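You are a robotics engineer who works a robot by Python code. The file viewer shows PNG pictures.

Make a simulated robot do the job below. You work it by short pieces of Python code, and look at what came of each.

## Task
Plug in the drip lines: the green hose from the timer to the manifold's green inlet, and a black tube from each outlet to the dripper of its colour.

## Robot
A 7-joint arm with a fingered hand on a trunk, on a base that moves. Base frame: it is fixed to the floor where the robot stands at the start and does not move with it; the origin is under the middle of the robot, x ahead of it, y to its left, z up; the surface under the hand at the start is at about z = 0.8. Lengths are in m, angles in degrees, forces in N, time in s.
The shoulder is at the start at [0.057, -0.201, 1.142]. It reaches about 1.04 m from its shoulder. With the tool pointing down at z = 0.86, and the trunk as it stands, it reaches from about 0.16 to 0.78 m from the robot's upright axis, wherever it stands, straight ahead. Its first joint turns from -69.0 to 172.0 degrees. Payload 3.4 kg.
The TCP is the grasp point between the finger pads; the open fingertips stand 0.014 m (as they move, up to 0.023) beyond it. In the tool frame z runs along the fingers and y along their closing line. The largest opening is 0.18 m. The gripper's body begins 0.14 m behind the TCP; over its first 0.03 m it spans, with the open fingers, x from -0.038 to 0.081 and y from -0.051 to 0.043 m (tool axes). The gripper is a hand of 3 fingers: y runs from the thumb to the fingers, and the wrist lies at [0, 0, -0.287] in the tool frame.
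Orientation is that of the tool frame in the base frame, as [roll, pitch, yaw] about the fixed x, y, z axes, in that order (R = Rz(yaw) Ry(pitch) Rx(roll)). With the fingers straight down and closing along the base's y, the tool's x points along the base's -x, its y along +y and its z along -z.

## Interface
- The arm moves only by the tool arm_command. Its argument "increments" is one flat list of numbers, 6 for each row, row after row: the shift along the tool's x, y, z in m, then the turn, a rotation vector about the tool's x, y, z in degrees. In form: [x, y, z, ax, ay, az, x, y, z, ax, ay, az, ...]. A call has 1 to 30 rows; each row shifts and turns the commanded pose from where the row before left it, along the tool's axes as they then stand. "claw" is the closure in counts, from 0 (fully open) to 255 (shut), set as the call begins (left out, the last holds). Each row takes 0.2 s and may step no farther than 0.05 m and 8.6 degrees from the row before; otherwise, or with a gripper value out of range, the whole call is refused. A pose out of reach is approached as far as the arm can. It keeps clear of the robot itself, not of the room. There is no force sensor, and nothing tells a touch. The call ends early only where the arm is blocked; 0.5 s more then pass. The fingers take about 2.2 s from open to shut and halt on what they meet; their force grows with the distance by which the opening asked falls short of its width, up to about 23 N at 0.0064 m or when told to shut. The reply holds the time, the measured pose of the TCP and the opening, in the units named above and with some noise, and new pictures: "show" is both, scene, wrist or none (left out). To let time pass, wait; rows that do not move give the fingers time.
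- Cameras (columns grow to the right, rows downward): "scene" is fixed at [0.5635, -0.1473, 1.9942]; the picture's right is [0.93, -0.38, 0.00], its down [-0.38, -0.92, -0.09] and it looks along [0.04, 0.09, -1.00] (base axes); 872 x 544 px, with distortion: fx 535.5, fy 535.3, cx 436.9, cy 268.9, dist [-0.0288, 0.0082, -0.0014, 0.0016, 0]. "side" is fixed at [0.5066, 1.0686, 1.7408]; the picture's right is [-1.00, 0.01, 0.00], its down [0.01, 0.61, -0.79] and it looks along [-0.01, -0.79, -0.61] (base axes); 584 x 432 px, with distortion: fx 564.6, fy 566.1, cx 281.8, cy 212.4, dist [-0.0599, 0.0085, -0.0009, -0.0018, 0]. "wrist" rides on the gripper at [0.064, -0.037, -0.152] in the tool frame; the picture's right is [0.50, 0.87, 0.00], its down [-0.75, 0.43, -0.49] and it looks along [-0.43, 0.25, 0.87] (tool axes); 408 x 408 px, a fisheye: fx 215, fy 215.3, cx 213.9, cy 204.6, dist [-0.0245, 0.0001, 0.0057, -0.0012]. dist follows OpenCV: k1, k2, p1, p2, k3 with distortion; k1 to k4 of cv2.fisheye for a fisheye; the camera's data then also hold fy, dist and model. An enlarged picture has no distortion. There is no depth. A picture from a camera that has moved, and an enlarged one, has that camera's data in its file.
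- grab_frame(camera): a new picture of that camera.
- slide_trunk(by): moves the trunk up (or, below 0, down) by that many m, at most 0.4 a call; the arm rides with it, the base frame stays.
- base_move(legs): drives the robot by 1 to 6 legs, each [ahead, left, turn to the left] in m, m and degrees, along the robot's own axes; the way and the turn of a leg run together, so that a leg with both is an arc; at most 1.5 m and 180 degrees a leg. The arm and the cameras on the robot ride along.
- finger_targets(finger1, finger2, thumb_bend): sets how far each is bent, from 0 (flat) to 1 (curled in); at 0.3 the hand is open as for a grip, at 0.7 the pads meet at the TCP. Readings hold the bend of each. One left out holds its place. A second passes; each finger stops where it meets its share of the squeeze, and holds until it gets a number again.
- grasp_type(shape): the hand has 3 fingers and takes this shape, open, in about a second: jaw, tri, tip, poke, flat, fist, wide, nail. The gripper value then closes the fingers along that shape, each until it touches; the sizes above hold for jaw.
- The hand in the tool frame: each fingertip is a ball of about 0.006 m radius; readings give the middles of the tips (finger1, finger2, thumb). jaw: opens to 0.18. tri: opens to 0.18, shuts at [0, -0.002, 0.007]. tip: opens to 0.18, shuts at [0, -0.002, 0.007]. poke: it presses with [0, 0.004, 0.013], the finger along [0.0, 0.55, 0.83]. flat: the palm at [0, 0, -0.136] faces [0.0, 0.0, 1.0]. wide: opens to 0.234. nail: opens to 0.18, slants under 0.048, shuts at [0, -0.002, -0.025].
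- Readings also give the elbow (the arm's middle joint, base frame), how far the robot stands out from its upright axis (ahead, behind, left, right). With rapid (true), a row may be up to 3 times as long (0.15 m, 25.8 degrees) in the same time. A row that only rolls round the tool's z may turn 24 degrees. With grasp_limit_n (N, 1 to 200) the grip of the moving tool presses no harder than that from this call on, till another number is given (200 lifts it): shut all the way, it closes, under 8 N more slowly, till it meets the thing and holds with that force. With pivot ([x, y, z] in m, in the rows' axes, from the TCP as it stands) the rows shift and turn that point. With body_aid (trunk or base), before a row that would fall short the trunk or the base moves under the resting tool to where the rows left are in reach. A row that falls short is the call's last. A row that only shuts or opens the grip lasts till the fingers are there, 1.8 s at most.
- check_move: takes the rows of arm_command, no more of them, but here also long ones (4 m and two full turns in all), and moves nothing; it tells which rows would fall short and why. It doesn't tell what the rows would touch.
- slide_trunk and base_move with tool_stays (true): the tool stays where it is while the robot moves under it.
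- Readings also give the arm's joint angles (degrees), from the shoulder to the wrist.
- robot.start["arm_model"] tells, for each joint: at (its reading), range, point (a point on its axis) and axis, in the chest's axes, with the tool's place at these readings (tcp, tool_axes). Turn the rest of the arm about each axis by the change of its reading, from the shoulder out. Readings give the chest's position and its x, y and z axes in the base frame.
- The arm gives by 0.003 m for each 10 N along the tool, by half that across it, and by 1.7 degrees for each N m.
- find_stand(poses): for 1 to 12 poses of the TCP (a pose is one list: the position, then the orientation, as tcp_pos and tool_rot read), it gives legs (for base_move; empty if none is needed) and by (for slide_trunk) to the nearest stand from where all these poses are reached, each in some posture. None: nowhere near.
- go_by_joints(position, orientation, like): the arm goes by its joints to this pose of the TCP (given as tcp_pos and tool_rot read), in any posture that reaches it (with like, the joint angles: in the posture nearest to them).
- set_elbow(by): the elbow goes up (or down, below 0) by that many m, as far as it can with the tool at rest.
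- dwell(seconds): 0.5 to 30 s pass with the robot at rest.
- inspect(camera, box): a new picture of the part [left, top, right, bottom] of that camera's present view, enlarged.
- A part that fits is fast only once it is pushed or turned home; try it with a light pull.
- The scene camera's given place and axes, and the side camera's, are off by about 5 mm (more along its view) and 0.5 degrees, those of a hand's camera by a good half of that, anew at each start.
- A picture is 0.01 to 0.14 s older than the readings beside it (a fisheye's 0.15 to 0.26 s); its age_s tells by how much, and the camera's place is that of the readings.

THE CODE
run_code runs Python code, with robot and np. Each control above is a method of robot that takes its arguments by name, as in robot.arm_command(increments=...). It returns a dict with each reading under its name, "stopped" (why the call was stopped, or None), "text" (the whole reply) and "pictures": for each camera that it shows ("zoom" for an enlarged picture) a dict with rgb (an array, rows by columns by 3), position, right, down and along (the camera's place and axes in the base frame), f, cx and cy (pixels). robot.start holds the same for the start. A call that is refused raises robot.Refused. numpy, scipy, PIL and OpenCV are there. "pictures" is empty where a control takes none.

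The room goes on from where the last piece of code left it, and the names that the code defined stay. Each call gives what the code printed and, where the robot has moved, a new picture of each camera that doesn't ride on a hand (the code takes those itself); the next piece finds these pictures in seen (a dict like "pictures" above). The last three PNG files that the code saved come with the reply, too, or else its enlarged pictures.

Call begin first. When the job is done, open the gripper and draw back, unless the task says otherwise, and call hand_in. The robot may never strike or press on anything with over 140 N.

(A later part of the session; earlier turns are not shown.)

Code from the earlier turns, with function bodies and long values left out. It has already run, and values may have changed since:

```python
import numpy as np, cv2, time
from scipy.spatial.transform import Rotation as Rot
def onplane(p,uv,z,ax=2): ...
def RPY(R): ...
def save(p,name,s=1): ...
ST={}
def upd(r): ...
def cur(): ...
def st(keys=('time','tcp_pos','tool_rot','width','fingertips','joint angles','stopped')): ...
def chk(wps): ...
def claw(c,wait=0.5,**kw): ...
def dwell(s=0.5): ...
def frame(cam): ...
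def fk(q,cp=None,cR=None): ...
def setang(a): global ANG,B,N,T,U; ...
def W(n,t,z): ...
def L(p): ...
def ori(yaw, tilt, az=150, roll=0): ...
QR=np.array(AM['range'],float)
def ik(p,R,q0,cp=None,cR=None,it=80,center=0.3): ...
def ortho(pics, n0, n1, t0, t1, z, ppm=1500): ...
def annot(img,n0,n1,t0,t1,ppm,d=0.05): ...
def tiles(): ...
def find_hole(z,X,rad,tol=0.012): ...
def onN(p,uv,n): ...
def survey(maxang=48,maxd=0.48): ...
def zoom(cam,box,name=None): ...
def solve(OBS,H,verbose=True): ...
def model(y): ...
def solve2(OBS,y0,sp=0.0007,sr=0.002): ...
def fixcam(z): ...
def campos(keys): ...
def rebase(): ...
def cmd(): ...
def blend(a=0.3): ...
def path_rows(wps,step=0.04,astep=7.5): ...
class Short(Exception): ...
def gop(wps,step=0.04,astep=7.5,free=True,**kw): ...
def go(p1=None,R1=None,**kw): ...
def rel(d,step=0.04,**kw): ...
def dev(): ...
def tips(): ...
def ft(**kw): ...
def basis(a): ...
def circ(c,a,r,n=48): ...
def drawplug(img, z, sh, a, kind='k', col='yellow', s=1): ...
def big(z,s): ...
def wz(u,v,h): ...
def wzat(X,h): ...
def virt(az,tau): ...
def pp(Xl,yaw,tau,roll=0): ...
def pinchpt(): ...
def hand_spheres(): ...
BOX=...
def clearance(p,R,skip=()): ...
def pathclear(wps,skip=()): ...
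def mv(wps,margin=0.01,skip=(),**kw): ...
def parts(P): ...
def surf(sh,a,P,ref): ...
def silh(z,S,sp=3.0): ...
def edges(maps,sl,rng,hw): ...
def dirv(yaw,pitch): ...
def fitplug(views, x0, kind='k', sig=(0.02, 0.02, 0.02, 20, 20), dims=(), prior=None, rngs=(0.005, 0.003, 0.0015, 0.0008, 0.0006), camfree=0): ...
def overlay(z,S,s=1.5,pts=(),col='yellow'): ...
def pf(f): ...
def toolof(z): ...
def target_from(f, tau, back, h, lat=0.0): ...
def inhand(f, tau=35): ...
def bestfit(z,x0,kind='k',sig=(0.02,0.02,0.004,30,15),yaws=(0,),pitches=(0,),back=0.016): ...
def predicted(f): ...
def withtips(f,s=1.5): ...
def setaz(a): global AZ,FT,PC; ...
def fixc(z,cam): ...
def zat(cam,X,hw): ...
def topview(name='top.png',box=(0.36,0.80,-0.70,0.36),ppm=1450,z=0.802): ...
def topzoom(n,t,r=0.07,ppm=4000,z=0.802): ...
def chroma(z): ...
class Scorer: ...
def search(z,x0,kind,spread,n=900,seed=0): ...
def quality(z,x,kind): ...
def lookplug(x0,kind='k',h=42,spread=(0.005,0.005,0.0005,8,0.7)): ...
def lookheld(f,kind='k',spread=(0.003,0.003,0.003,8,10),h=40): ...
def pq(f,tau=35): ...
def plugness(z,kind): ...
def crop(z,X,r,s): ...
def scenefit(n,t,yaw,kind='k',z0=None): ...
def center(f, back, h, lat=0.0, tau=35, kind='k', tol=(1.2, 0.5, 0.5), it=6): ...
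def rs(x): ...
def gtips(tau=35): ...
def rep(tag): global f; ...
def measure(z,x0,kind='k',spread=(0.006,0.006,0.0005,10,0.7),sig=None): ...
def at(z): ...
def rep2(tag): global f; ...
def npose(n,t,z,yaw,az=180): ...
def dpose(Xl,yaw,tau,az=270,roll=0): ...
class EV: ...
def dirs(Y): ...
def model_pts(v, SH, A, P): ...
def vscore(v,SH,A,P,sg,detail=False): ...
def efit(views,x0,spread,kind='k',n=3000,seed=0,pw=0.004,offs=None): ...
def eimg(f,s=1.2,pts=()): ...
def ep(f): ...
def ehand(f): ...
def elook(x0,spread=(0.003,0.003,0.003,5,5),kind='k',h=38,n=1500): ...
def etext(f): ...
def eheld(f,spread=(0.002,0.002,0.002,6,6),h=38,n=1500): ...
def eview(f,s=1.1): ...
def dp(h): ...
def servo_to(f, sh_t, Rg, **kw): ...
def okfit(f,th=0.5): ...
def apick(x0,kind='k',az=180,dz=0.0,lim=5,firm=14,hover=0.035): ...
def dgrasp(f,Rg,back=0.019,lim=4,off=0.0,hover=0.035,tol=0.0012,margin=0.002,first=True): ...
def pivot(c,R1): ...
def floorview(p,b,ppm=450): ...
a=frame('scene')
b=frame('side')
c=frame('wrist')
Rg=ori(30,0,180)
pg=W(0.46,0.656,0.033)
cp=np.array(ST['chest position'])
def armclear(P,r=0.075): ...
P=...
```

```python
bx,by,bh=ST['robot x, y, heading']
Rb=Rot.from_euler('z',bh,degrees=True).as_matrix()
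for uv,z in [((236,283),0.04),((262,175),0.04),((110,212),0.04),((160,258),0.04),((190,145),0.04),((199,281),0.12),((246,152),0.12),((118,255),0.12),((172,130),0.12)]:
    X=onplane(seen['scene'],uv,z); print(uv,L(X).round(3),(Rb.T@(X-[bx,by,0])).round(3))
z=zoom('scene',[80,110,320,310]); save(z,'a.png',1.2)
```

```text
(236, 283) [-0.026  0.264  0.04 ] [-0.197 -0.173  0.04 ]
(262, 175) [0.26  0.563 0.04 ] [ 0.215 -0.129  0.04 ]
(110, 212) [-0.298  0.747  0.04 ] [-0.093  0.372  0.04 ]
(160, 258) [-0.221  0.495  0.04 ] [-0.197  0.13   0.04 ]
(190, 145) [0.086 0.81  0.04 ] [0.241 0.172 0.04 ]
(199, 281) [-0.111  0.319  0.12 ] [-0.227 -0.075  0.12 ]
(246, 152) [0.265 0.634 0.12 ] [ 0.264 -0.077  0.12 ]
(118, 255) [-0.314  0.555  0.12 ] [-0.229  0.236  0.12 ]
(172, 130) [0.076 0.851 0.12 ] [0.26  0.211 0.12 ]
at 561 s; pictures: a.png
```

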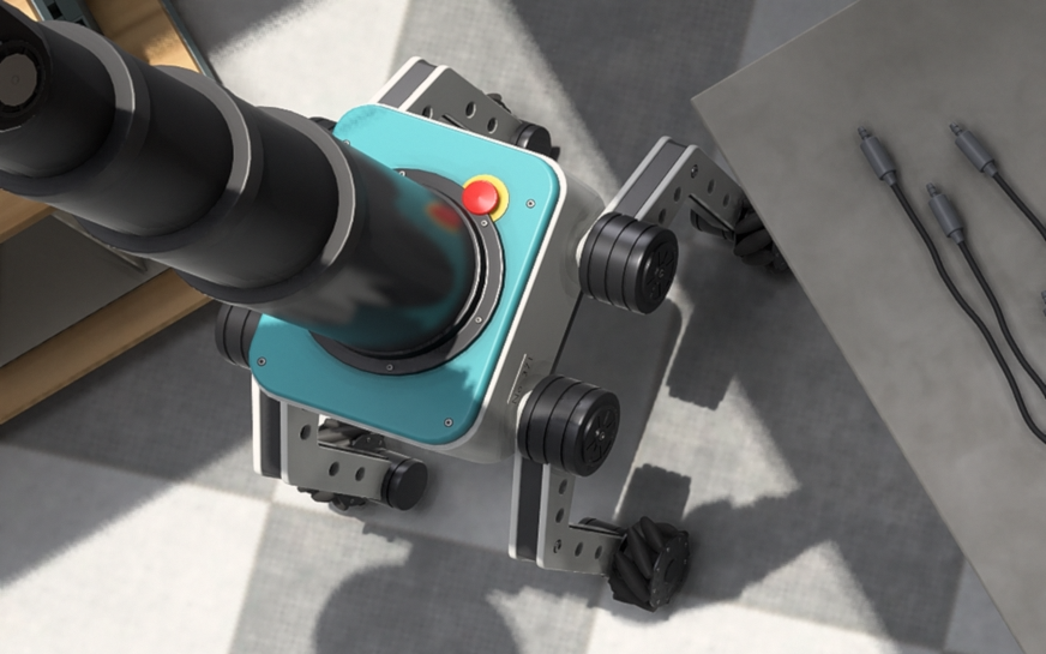

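```python
r=upd(robot.base_move(legs=[[0.10,0.066,0]])); rebase(); st(('time','tcp_pos','robot x, y, heading','elbow','stopped'))
def armnow():
    p,R,P=fk(ST['joint angles']); return armclear(P),L(P[1]).round(3),L(P[3]).round(3),ST['joint angles']
print(armnow())
mv((W(0.46,0.70,0.8),ori(30,0,180))); print(armnow())
```

```text
{'time': 563.4, 'tcp_pos': [0.364, 0.8465, 0.9994], 'robot x, y, heading': [-0.0593, 0.6343, 49.9], 'elbow': [0.4911, 0.5132, 1.3422], 'stopped': None}
((0.074, 'broom', 'fore'), array([0.205, 0.492, 1.277]), array([0.578, 0.411, 1.337]), [108.6, 55.8, -107.3, 135.3, 94.8, -81.2, 8.0])
((0.101, 'broom', 'fore'), array([0.205, 0.49 , 1.279]), array([0.574, 0.384, 1.237]), [85.1, 59.7, -123.6, 138.6, 57.1, -68.8, 6.6])
at 565 s; pictures: scene, side
```

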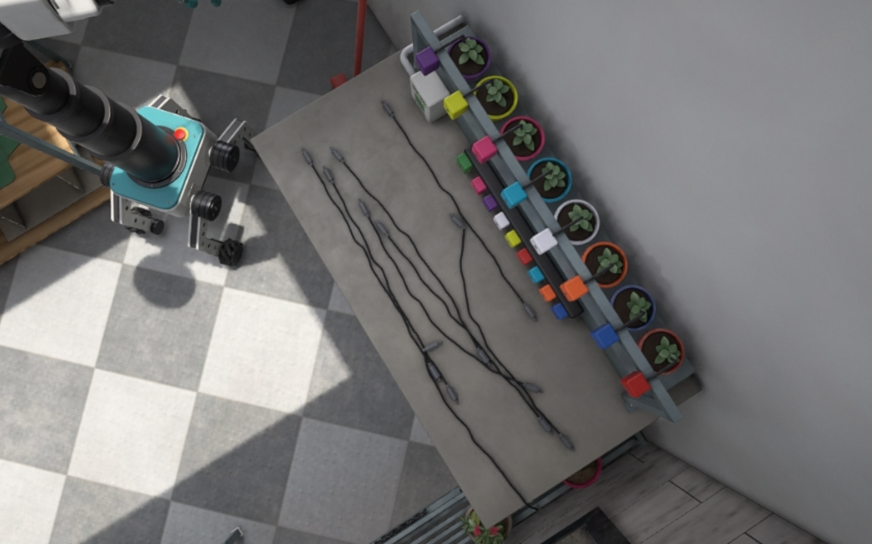

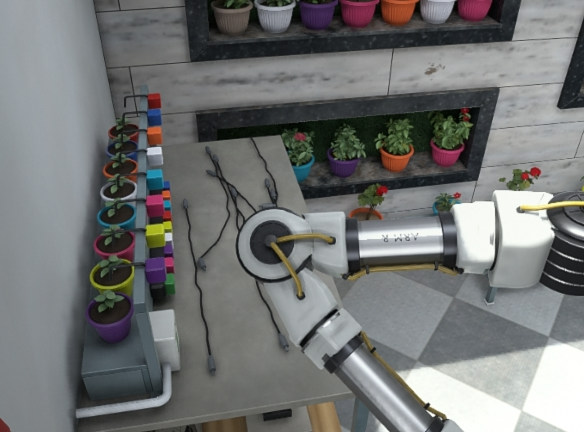

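```python
for z in (0.7,0.6,0.52):
    mv((W(0.46,0.70,z),None)); print(armnow())
r=upd(robot.set_elbow(by=0.1)); print(r['text'][:200]); print(armnow(),dev())
```

```text
((0.102, 'broom', 'fore'), array([0.203, 0.494, 1.272]), array([0.566, 0.405, 1.176]), [72.3, 55.7, -123.0, 128.1, 46.9, -62.7, 7.1])
((0.1, 'broom', 'fore'), array([0.203, 0.497, 1.272]), array([0.554, 0.439, 1.122]), [62.3, 48.6, -124.2, 113.3, 40.4, -53.8, 8.7])
((0.11, 'broom', 'fore'), array([0.203, 0.498, 1.272]), array([0.534, 0.463, 1.075]), [54.3, 42.5, -123.2, 99.0, 38.3, -46.4, 7.9])
time: 571.2
tcp_pos: [0.3341, 0.7689, 0.522]
tool_rot: [-179.6, 0.2, -140.2]
width: 0.0388
shape: jaw
bend: [0.62, 0.62, 0.62]
fingertips: [[0.0217, 0.0133, 0.0074], [-0.0222, 0.0131, 0.0067], [0.0006
((0.074, 'broom', 'fore'), array([0.202, 0.497, 1.272]), array([0.554, 0.523, 1.113]), [66.9, 35.3, -143.9, 98.7, 36.3, -36.1, 23.7]) [0.2 0.6 1.7]
at 571 s; pictures: scene, side
```

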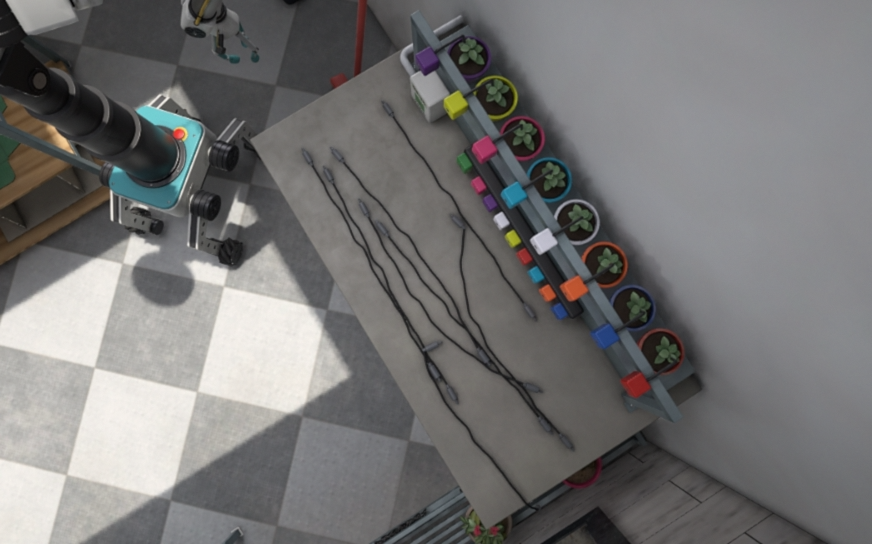

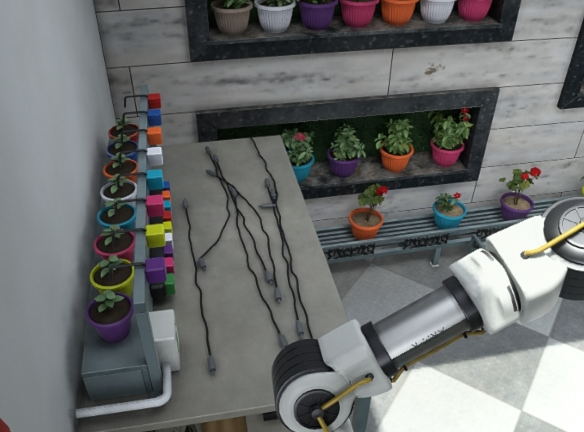

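```python
r=upd(robot.slide_trunk(by=-0.18)); rebase(); st(('tcp_pos','tool_rot','chest position','stands out','trunk travel left (down, up)','stopped')); print(armnow())
z=zoom('scene',[60,0,380,300]); save(z,'a.png',1.2); save(frame('wrist'),'b.png',2)
```

```text
{'tcp_pos': [0.3323, 0.7705, 0.3428], 'tool_rot': [-179.4, 0.2, -140.2], 'chest position': [-0.0165, 0.6797, 1.0929], 'stands out': [0.426, 0.281, 0.271, 0.551], 'trunk travel left (down, up)': [-0.199, 0.343], 'stopped': None}
((0.037, 'table', 'fore'), array([0.241, 0.529, 1.089]), array([0.532, 0.426, 0.858]), [47.0, 48.5, -104.9, 104.6, 29.9, -55.5, 2.4])
at 574 s; pictures: scene, side, a.png, b.png
```

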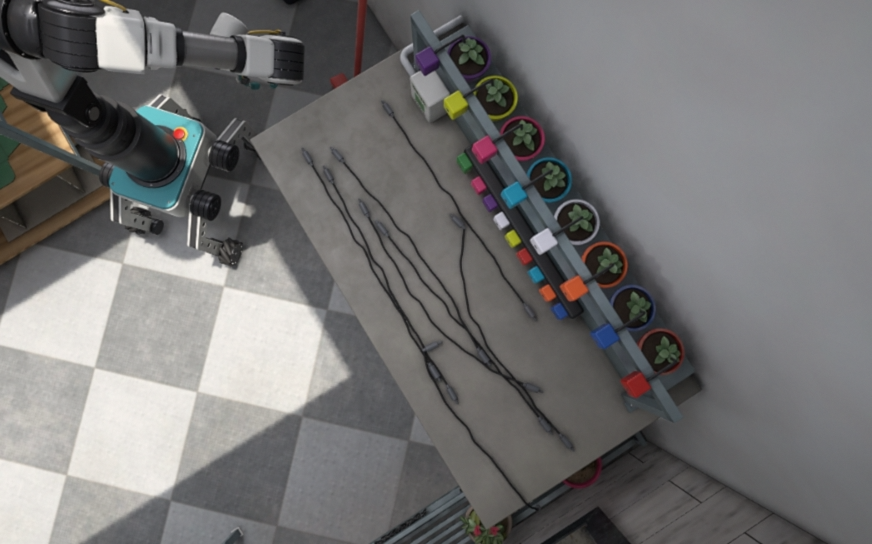

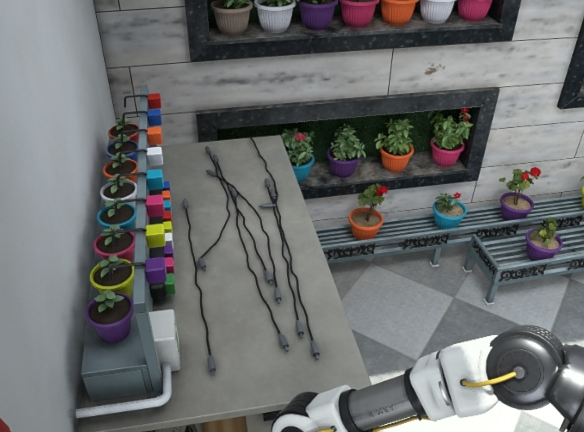

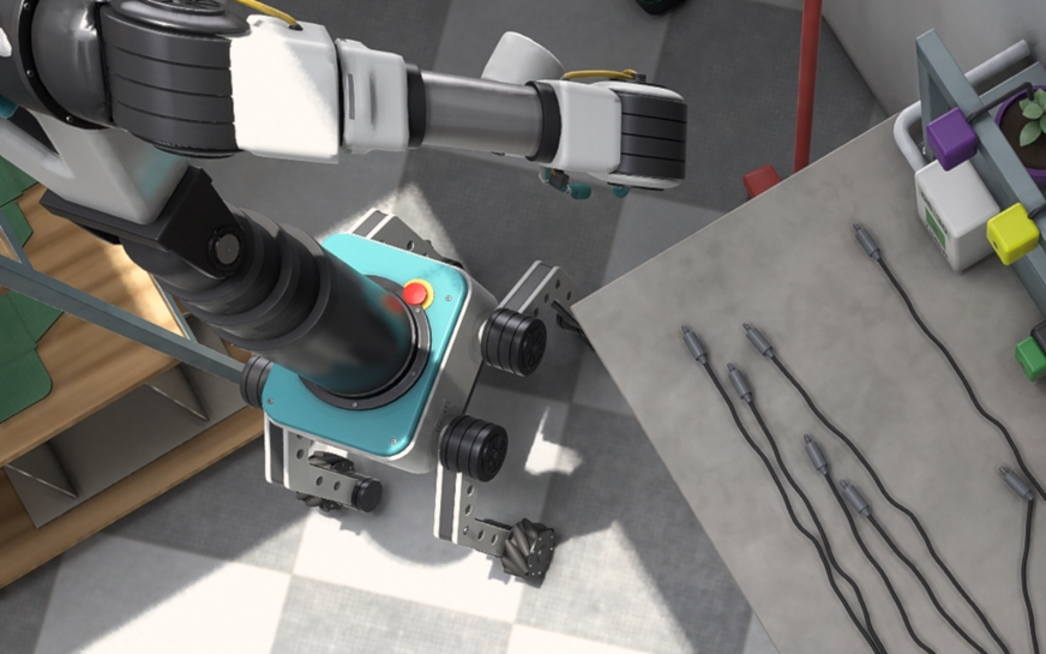

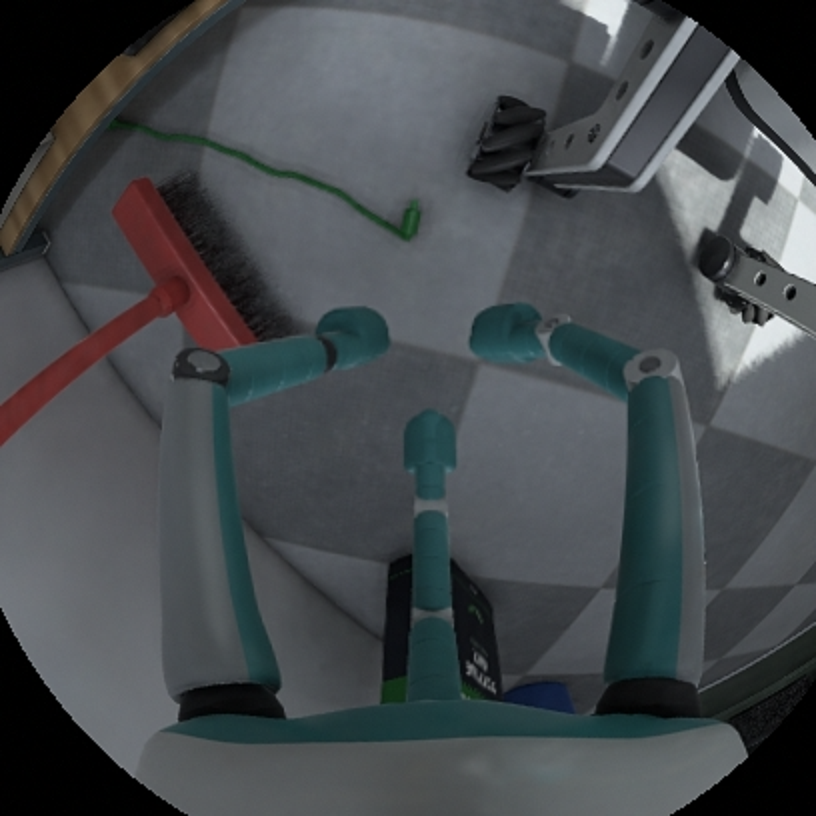

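```python
r=upd(robot.set_elbow(by=0.1)); print(armnow(),dev())
for z in (0.30,0.25,0.2,0.17):
    mv((W(0.465,0.70,z),ori(30,0,180))); a=armnow(); print(a,ST['chest position'])
    if a[0][0]<0.045: break
```

```text
((0.036, 'broom', 'fore'), array([0.241, 0.529, 1.089]), array([0.591, 0.533, 0.925]), [74.7, 38.1, -145.4, 104.2, 26.9, -39.5, 30.9]) [ 0.6 -1.4 -2. ]
((0.059, 'broom', 'fore'), array([0.24 , 0.53 , 1.089]), array([0.57 , 0.521, 0.888]), [66.3, 38.0, -138.2, 95.5, 28.6, -37.1, 24.3]) [-0.0173, 0.6802, 1.0931]
((0.09, 'broom', 'fore'), array([0.24 , 0.53 , 1.089]), array([0.539, 0.514, 0.845]), [56.7, 35.9, -129.6, 84.7, 30.4, -35.1, 17.0]) [-0.0172, 0.6803, 1.0927]
((0.113, 'table', 'upper'), array([0.241, 0.53 , 1.089]), array([0.505, 0.521, 0.806]), [48.9, 31.4, -123.5, 72.0, 33.0, -31.1, 10.4]) [-0.016, 0.6808, 1.0922]
((0.128, 'table', 'upper'), array([0.241, 0.53 , 1.089]), array([0.482, 0.536, 0.786]), [45.9, 27.1, -123.7, 62.8, 35.9, -26.8, 8.0]) [-0.0162, 0.6809, 1.0922]
at 579 s; pictures: scene, side
```

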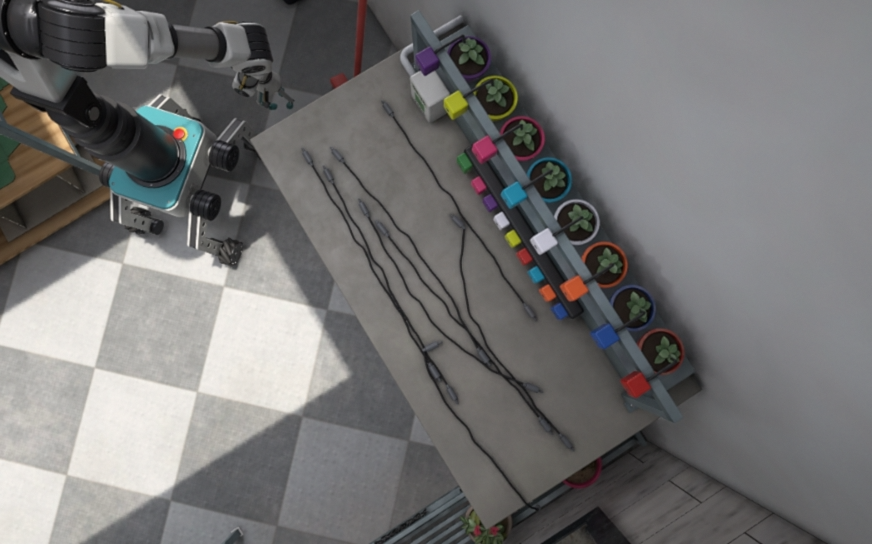

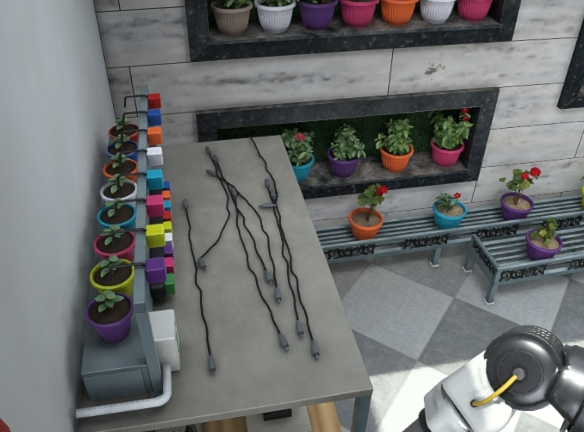

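```python
r=upd(robot.grasp_type(shape='nail')); claw(190); print(ST['fingertips'])
r=upd(robot.slide_trunk(by=-0.08)); rebase(); st(('tcp_pos','tool_rot','chest position','stands out','trunk travel left (down, up)','stopped')); print(armnow())
w=fixcam(frame('wrist')); save(w,'b.png',2)
z=wzat(W(0.46,0.656,0.01),50); save(z,'a.png',1.5)
```

```text
[[0.0246, 0.0142, -0.0243], [-0.0259, 0.0141, -0.0249], [-0.0006, -0.0295, -0.0234]]
{'tcp_pos': [0.3405, 0.7696, 0.0884], 'tool_rot': [179.7, -0.1, -140.1], 'chest position': [0.0086, 0.7125, 1.0116], 'stands out': [0.451, 0.281, 0.271, 0.45], 'trunk travel left (down, up)': [-0.119, 0.423], 'stopped': None}
((0.072, 'table', 'upper'), array([0.271, 0.557, 1.006]), array([0.445, 0.48 , 0.67 ]), [32.9, 31.2, -85.9, 66.9, 25.3, -39.4, -13.7])
at 586 s; pictures: scene, side, b.png, a.png
```

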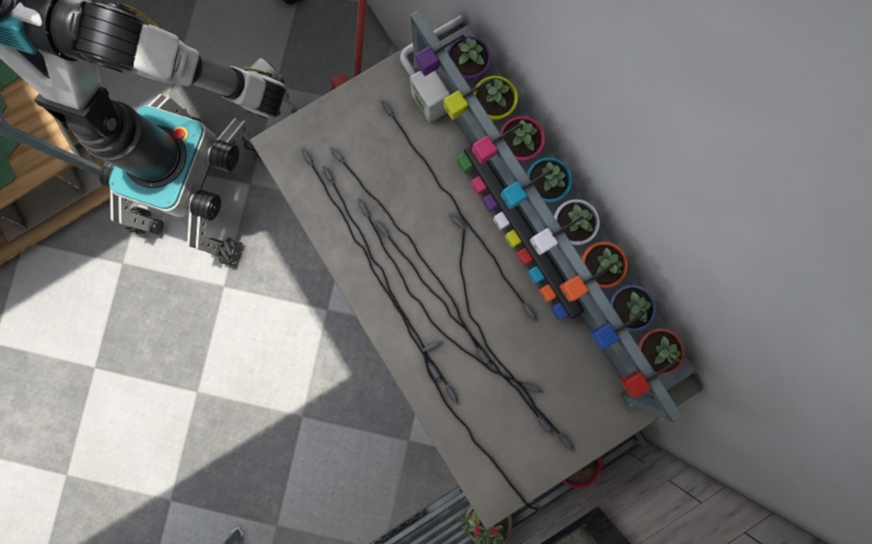

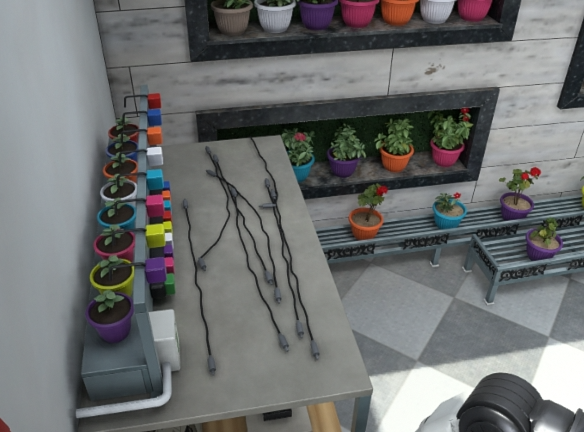

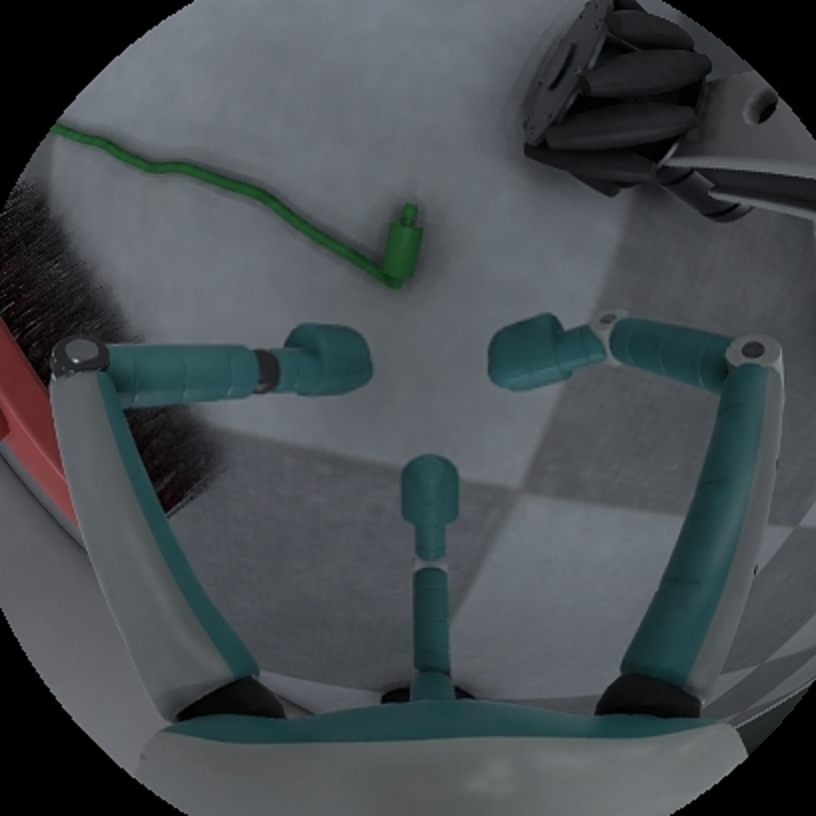

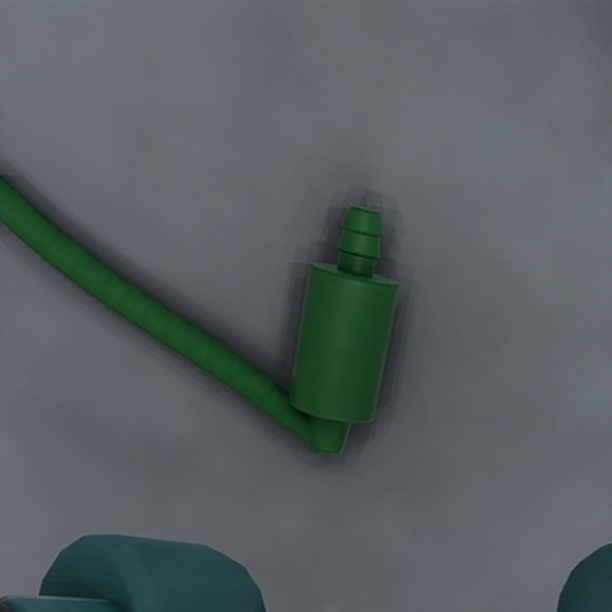

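```python
s=L(onplane(z,(354/1.5,274/1.5),0.0095)); rr=L(onplane(z,(335/1.5,412/1.5),0.0095)); d=s-rr
x0=[s[0],s[1],0.0095,np.degrees(np.arctan2(d[1],d[0])),0]; print(x0,np.linalg.norm(d))
f=efit([z],x0,(0.003,0.003,0.001,6,1),'g'); ep(f)
print(L(onplane(w,(262,75),0.04)))
Rg=ori(f['x'][3],0,0); pg=f['sh']-Rg@np.array([0.0135,-0.003,-0.0233])
print(L(pg)); print(chk([(pg+U*0.06,Rg),(pg,Rg)]))
save(eimg(f,1.5)[0],'a.png')
```

```text
[np.float64(0.4463966313398755), np.float64(0.6469351237927572), 0.0095, np.float64(-129.90619350625883), 0] 0.027749962343282593
 efit [   0.446     0.6465    0.0077 -131.6301   -0.2571] 1.155 [(0.72, 1.0, 1.0)]
[0.3782 0.6386 0.04  ]
[ 0.4527  0.6586 -0.0156]
would fall short: row 2 (row 2: the arm is stretched; short by 0.01 m and 0.0 degrees; the last pose is in reach with the trunk moved by -0.1 m; with body_aid the robot looks for a place from which the rows are in reach)
fingertips at the last pose, as now bent (base frame): [[0.307, 0.712, 0.009], [0.334, 0.754, 0.009], [0.357, 0.71, 0.009]]
at 586 s; pictures: scene, side, a.png
```

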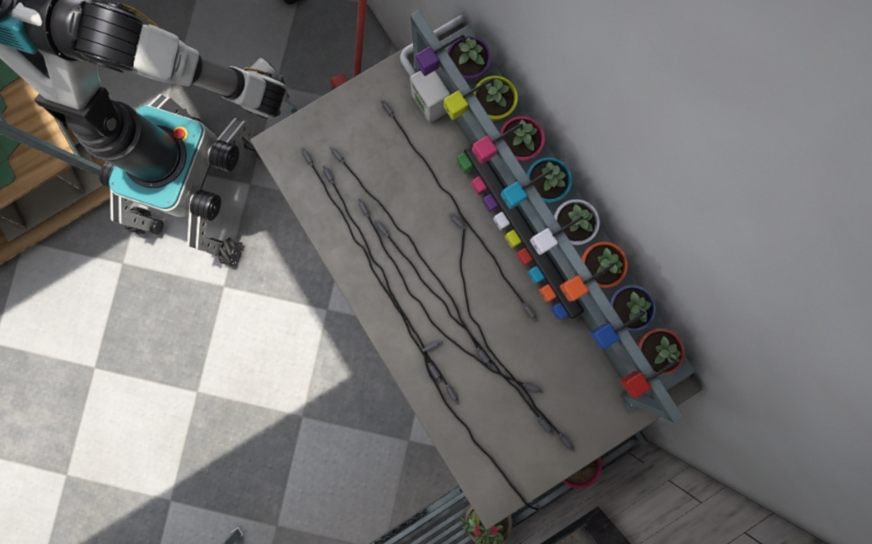

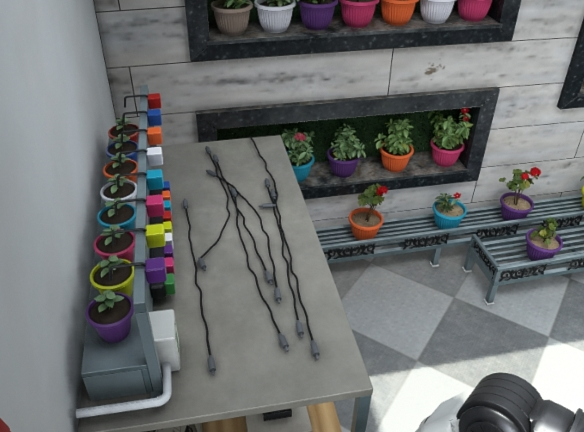

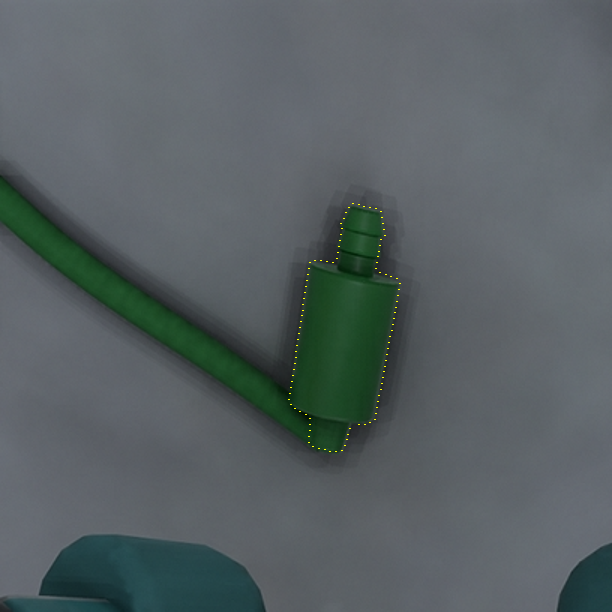

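```python
r=upd(robot.base_move(legs=[[-0.03,0.02,0]],tool_stays=True)); st(('tcp_pos','tool_rot','chest position','robot x, y, heading','stopped')); print(armnow())
r=upd(robot.slide_trunk(by=-0.045)); rebase(); st(('tcp_pos','tool_rot','chest position','trunk travel left (down, up)','stopped')); print(armnow())
print(chk([(pg+U*0.06,Rg),(pg,Rg)]))
```

```text
{'tcp_pos': [0.3384, 0.769, 0.0894], 'tool_rot': [179.6, -0.3, -140.1], 'chest position': [-0.0235, 0.7007, 1.0124], 'robot x, y, heading': [-0.0951, 0.6302, 50.0], 'stopped': None}
((0.078, 'table', 'upper'), array([0.237, 0.551, 1.007]), array([0.423, 0.486, 0.674]), [35.8, 31.0, -86.2, 63.8, 31.1, -37.8, -18.8])
{'tcp_pos': [0.3389, 0.7694, 0.0435], 'tool_rot': [179.6, 0.1, -140.2], 'chest position': [-0.0077, 0.7215, 0.9678], 'trunk travel left (down, up)': [-0.074, 0.469], 'stopped': None}
((0.063, 'table', 'upper'), array([0.256, 0.568, 0.961]), array([0.394, 0.471, 0.613]), [29.6, 29.6, -67.0, 66.6, 23.1, -43.0, -28.0])
every row is in reach
fingertips at the last pose, as now bent (base frame): [[0.309, 0.711, 0.01], [0.336, 0.753, 0.01], [0.36, 0.709, 0.009]]
at 588 s; pictures: scene, side
```

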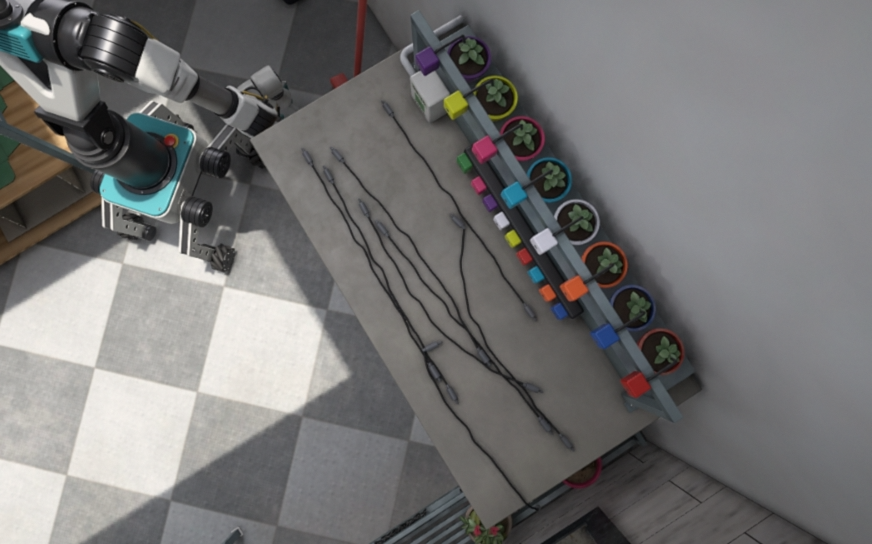

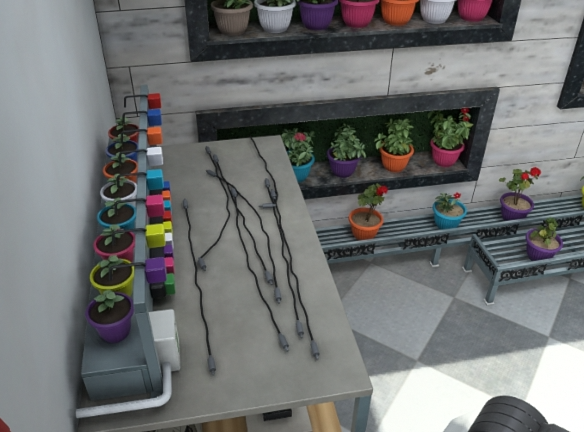

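```python
mv((pg+U*0.04,Rg),margin=0.002,step=0.02); dwell(); print(armnow())
f=elook(f['x'],(0.004,0.004,0.002,6,2),'g',h=42,n=2500); etext(f)
save(eview(f,1.5),'a.png'); save(frame('wrist'),'b.png',2)
```

```text
((0.052, 'table', 'upper'), array([0.256, 0.568, 0.961]), array([0.398, 0.46 , 0.618]), [29.6, 31.6, -73.8, 63.6, 22.4, -36.8, -40.9])
 tool: sh [ 9.7 -1.2 18.5] a [1.    0.006 0.013] | x [   0.4471    0.6488    0.0055 -131.8608   -0.6184] [(0.73, 1.0, 1.0)] [ 0.  -1.5  0. ]
at 590 s; pictures: scene, side, a.png, b.png
```

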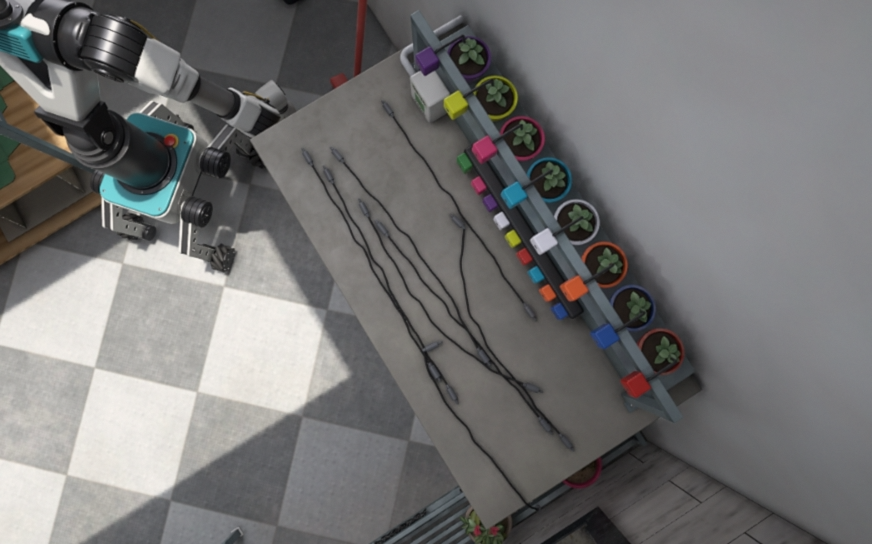

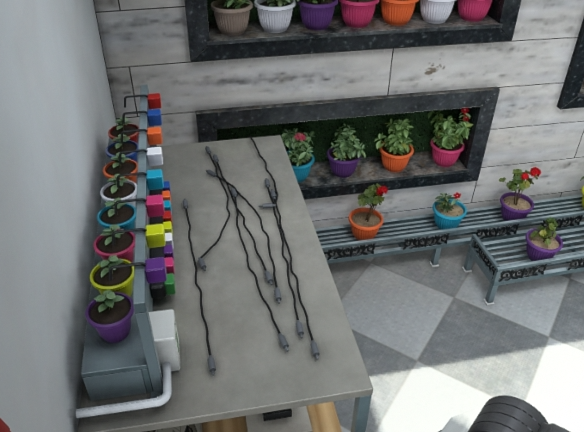

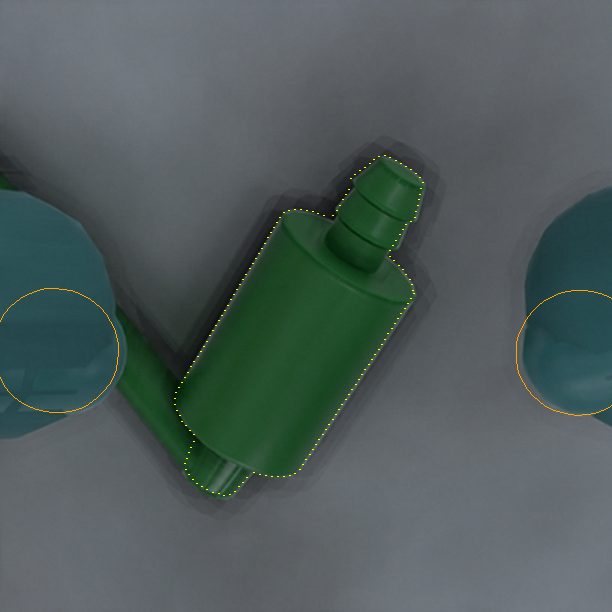

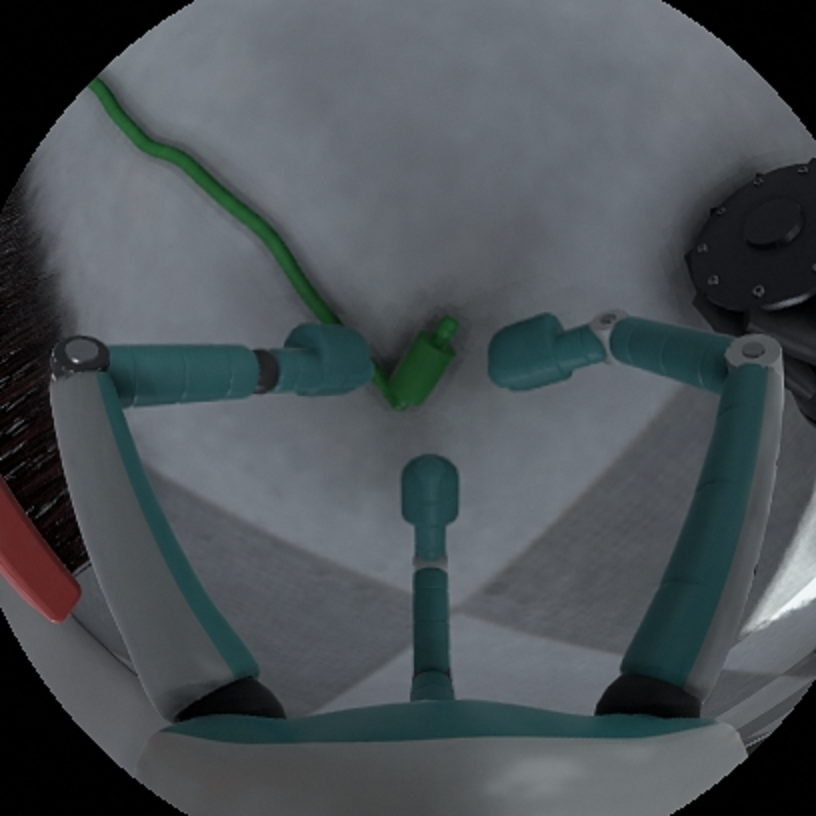

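```python
claw(197); print(ST['fingertips'])
tgt=np.array([0.012,-0.003,-0.0233]); Rg=ori(f['x'][3],0,0)
servo_to(f,tgt+[0,0,0.005],Rg,margin=-0.03,step=0.012,free=False); dwell()
f=elook(f['x'],(0.002,0.002,0.002,3,2),'g',h=48); etext(f); print(armnow())
save(eview(f,1.5),'a.png')
```

```text
[[0.0235, 0.0126, -0.0253], [-0.0235, 0.012, -0.0251], [-0.0001, -0.0265, -0.0249]]
 tool: sh [ 11.4  -1.3 -19. ] a [0.999 0.005 0.042] | x [   0.4474    0.6481    0.0049 -132.2108   -2.2461] [(0.69, 0.98, 0.94)] [ 1.8 -2.8 -0.6]
((0.096, 'table', 'fore'), array([0.256, 0.568, 0.961]), array([0.38 , 0.504, 0.601]), [31.7, 24.4, -75.4, 48.8, 26.8, -29.8, -45.4])
at 594 s; pictures: scene, side, a.png
```

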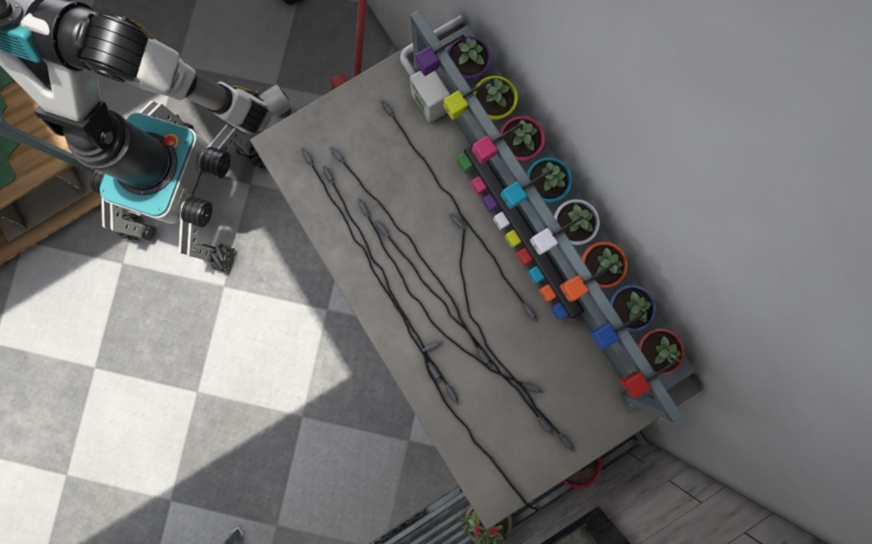

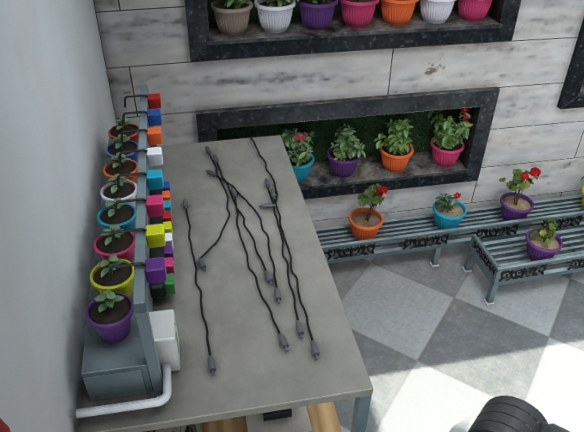

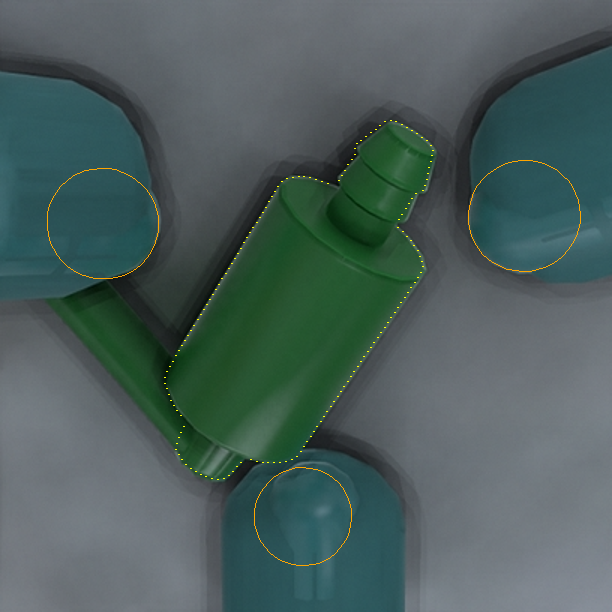

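```python
tgt=np.array([0.014,-0.004,-0.0233])
servo_to(f,tgt,ori(f['x'][3],0,0),margin=-0.03,free=False); print(dev())
claw(255,grasp_limit_n=5); f['sh_t']=tgt.copy(); print(ST['fingertips'],dev())
rel([0,0,0.015],step=0.006,free=False); claw(255,grasp_limit_n=14); f=eheld(f,(0.003,0.003,0.002,8,5),h=48); etext(f); print(ST['fingertips'])
save(eview(f,1.5),'a.png')
```

```text
[ 0.7 -3.6  0.8]
[[0.0135, 0.0092, -0.0254], [-0.0135, 0.009, -0.0263], [0.0001, -0.0169, -0.025]] [ 1.1 -2.1 -0.9]
 tool: sh [ 16.5   2.9 -24.5] a [0.998 0.065 0.   ] | x [   0.4415    0.6518    0.0215 -135.7234    0.1303] [(0.34, 0.5, 0.06)] [ 0.9 -1.3  0.6]
[[0.0048, 0.0025, -0.0237], [-0.0057, 0.004, -0.0238], [0.0002, -0.0068, -0.0241]]
at 599 s; pictures: scene, side, a.png
```

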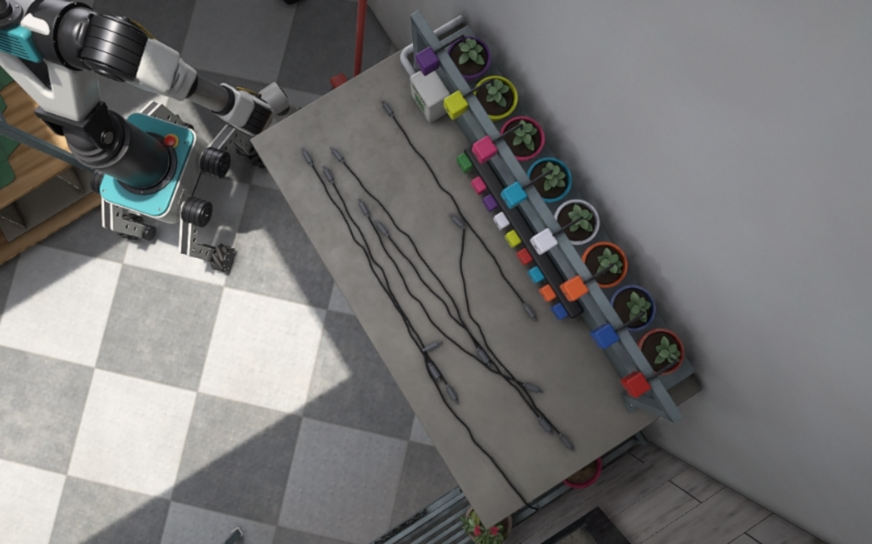

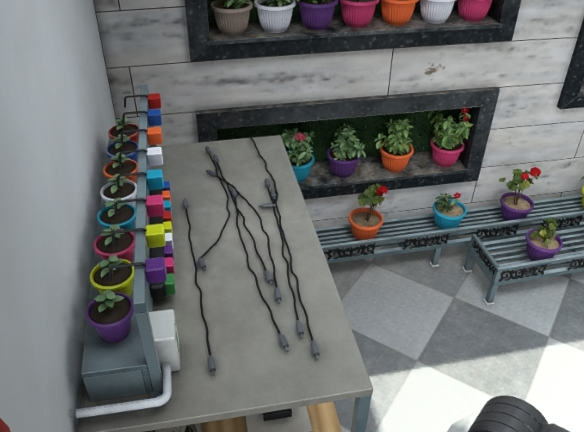

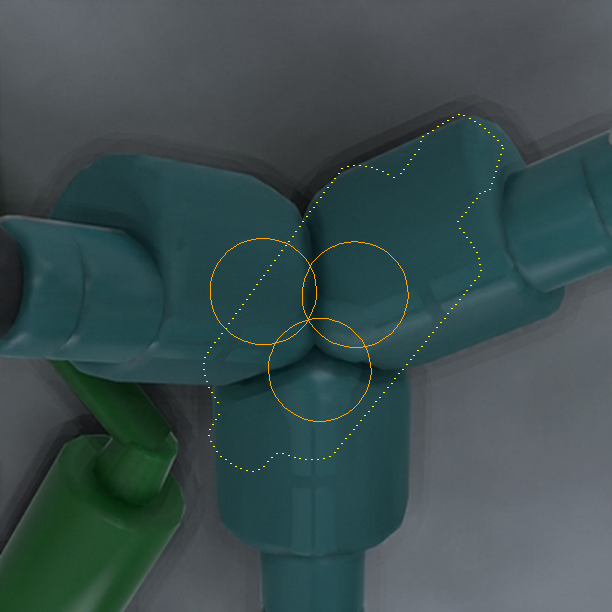

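```python
rel([0,0,0.025],step=0.012); claw(190); print(armnow())
w=fixcam(frame('wrist')); save(w,'b.png',2)
z=wzat(W(0.47,0.66,0.005),55); save(z,'a.png',1.5)
```

```text
((0.057, 'table', 'upper'), array([0.256, 0.568, 0.961]), array([0.397, 0.465, 0.616]), [30.0, 30.8, -73.5, 62.7, 23.1, -36.9, -41.4])
at 602 s; pictures: scene, side, b.png, a.png
```

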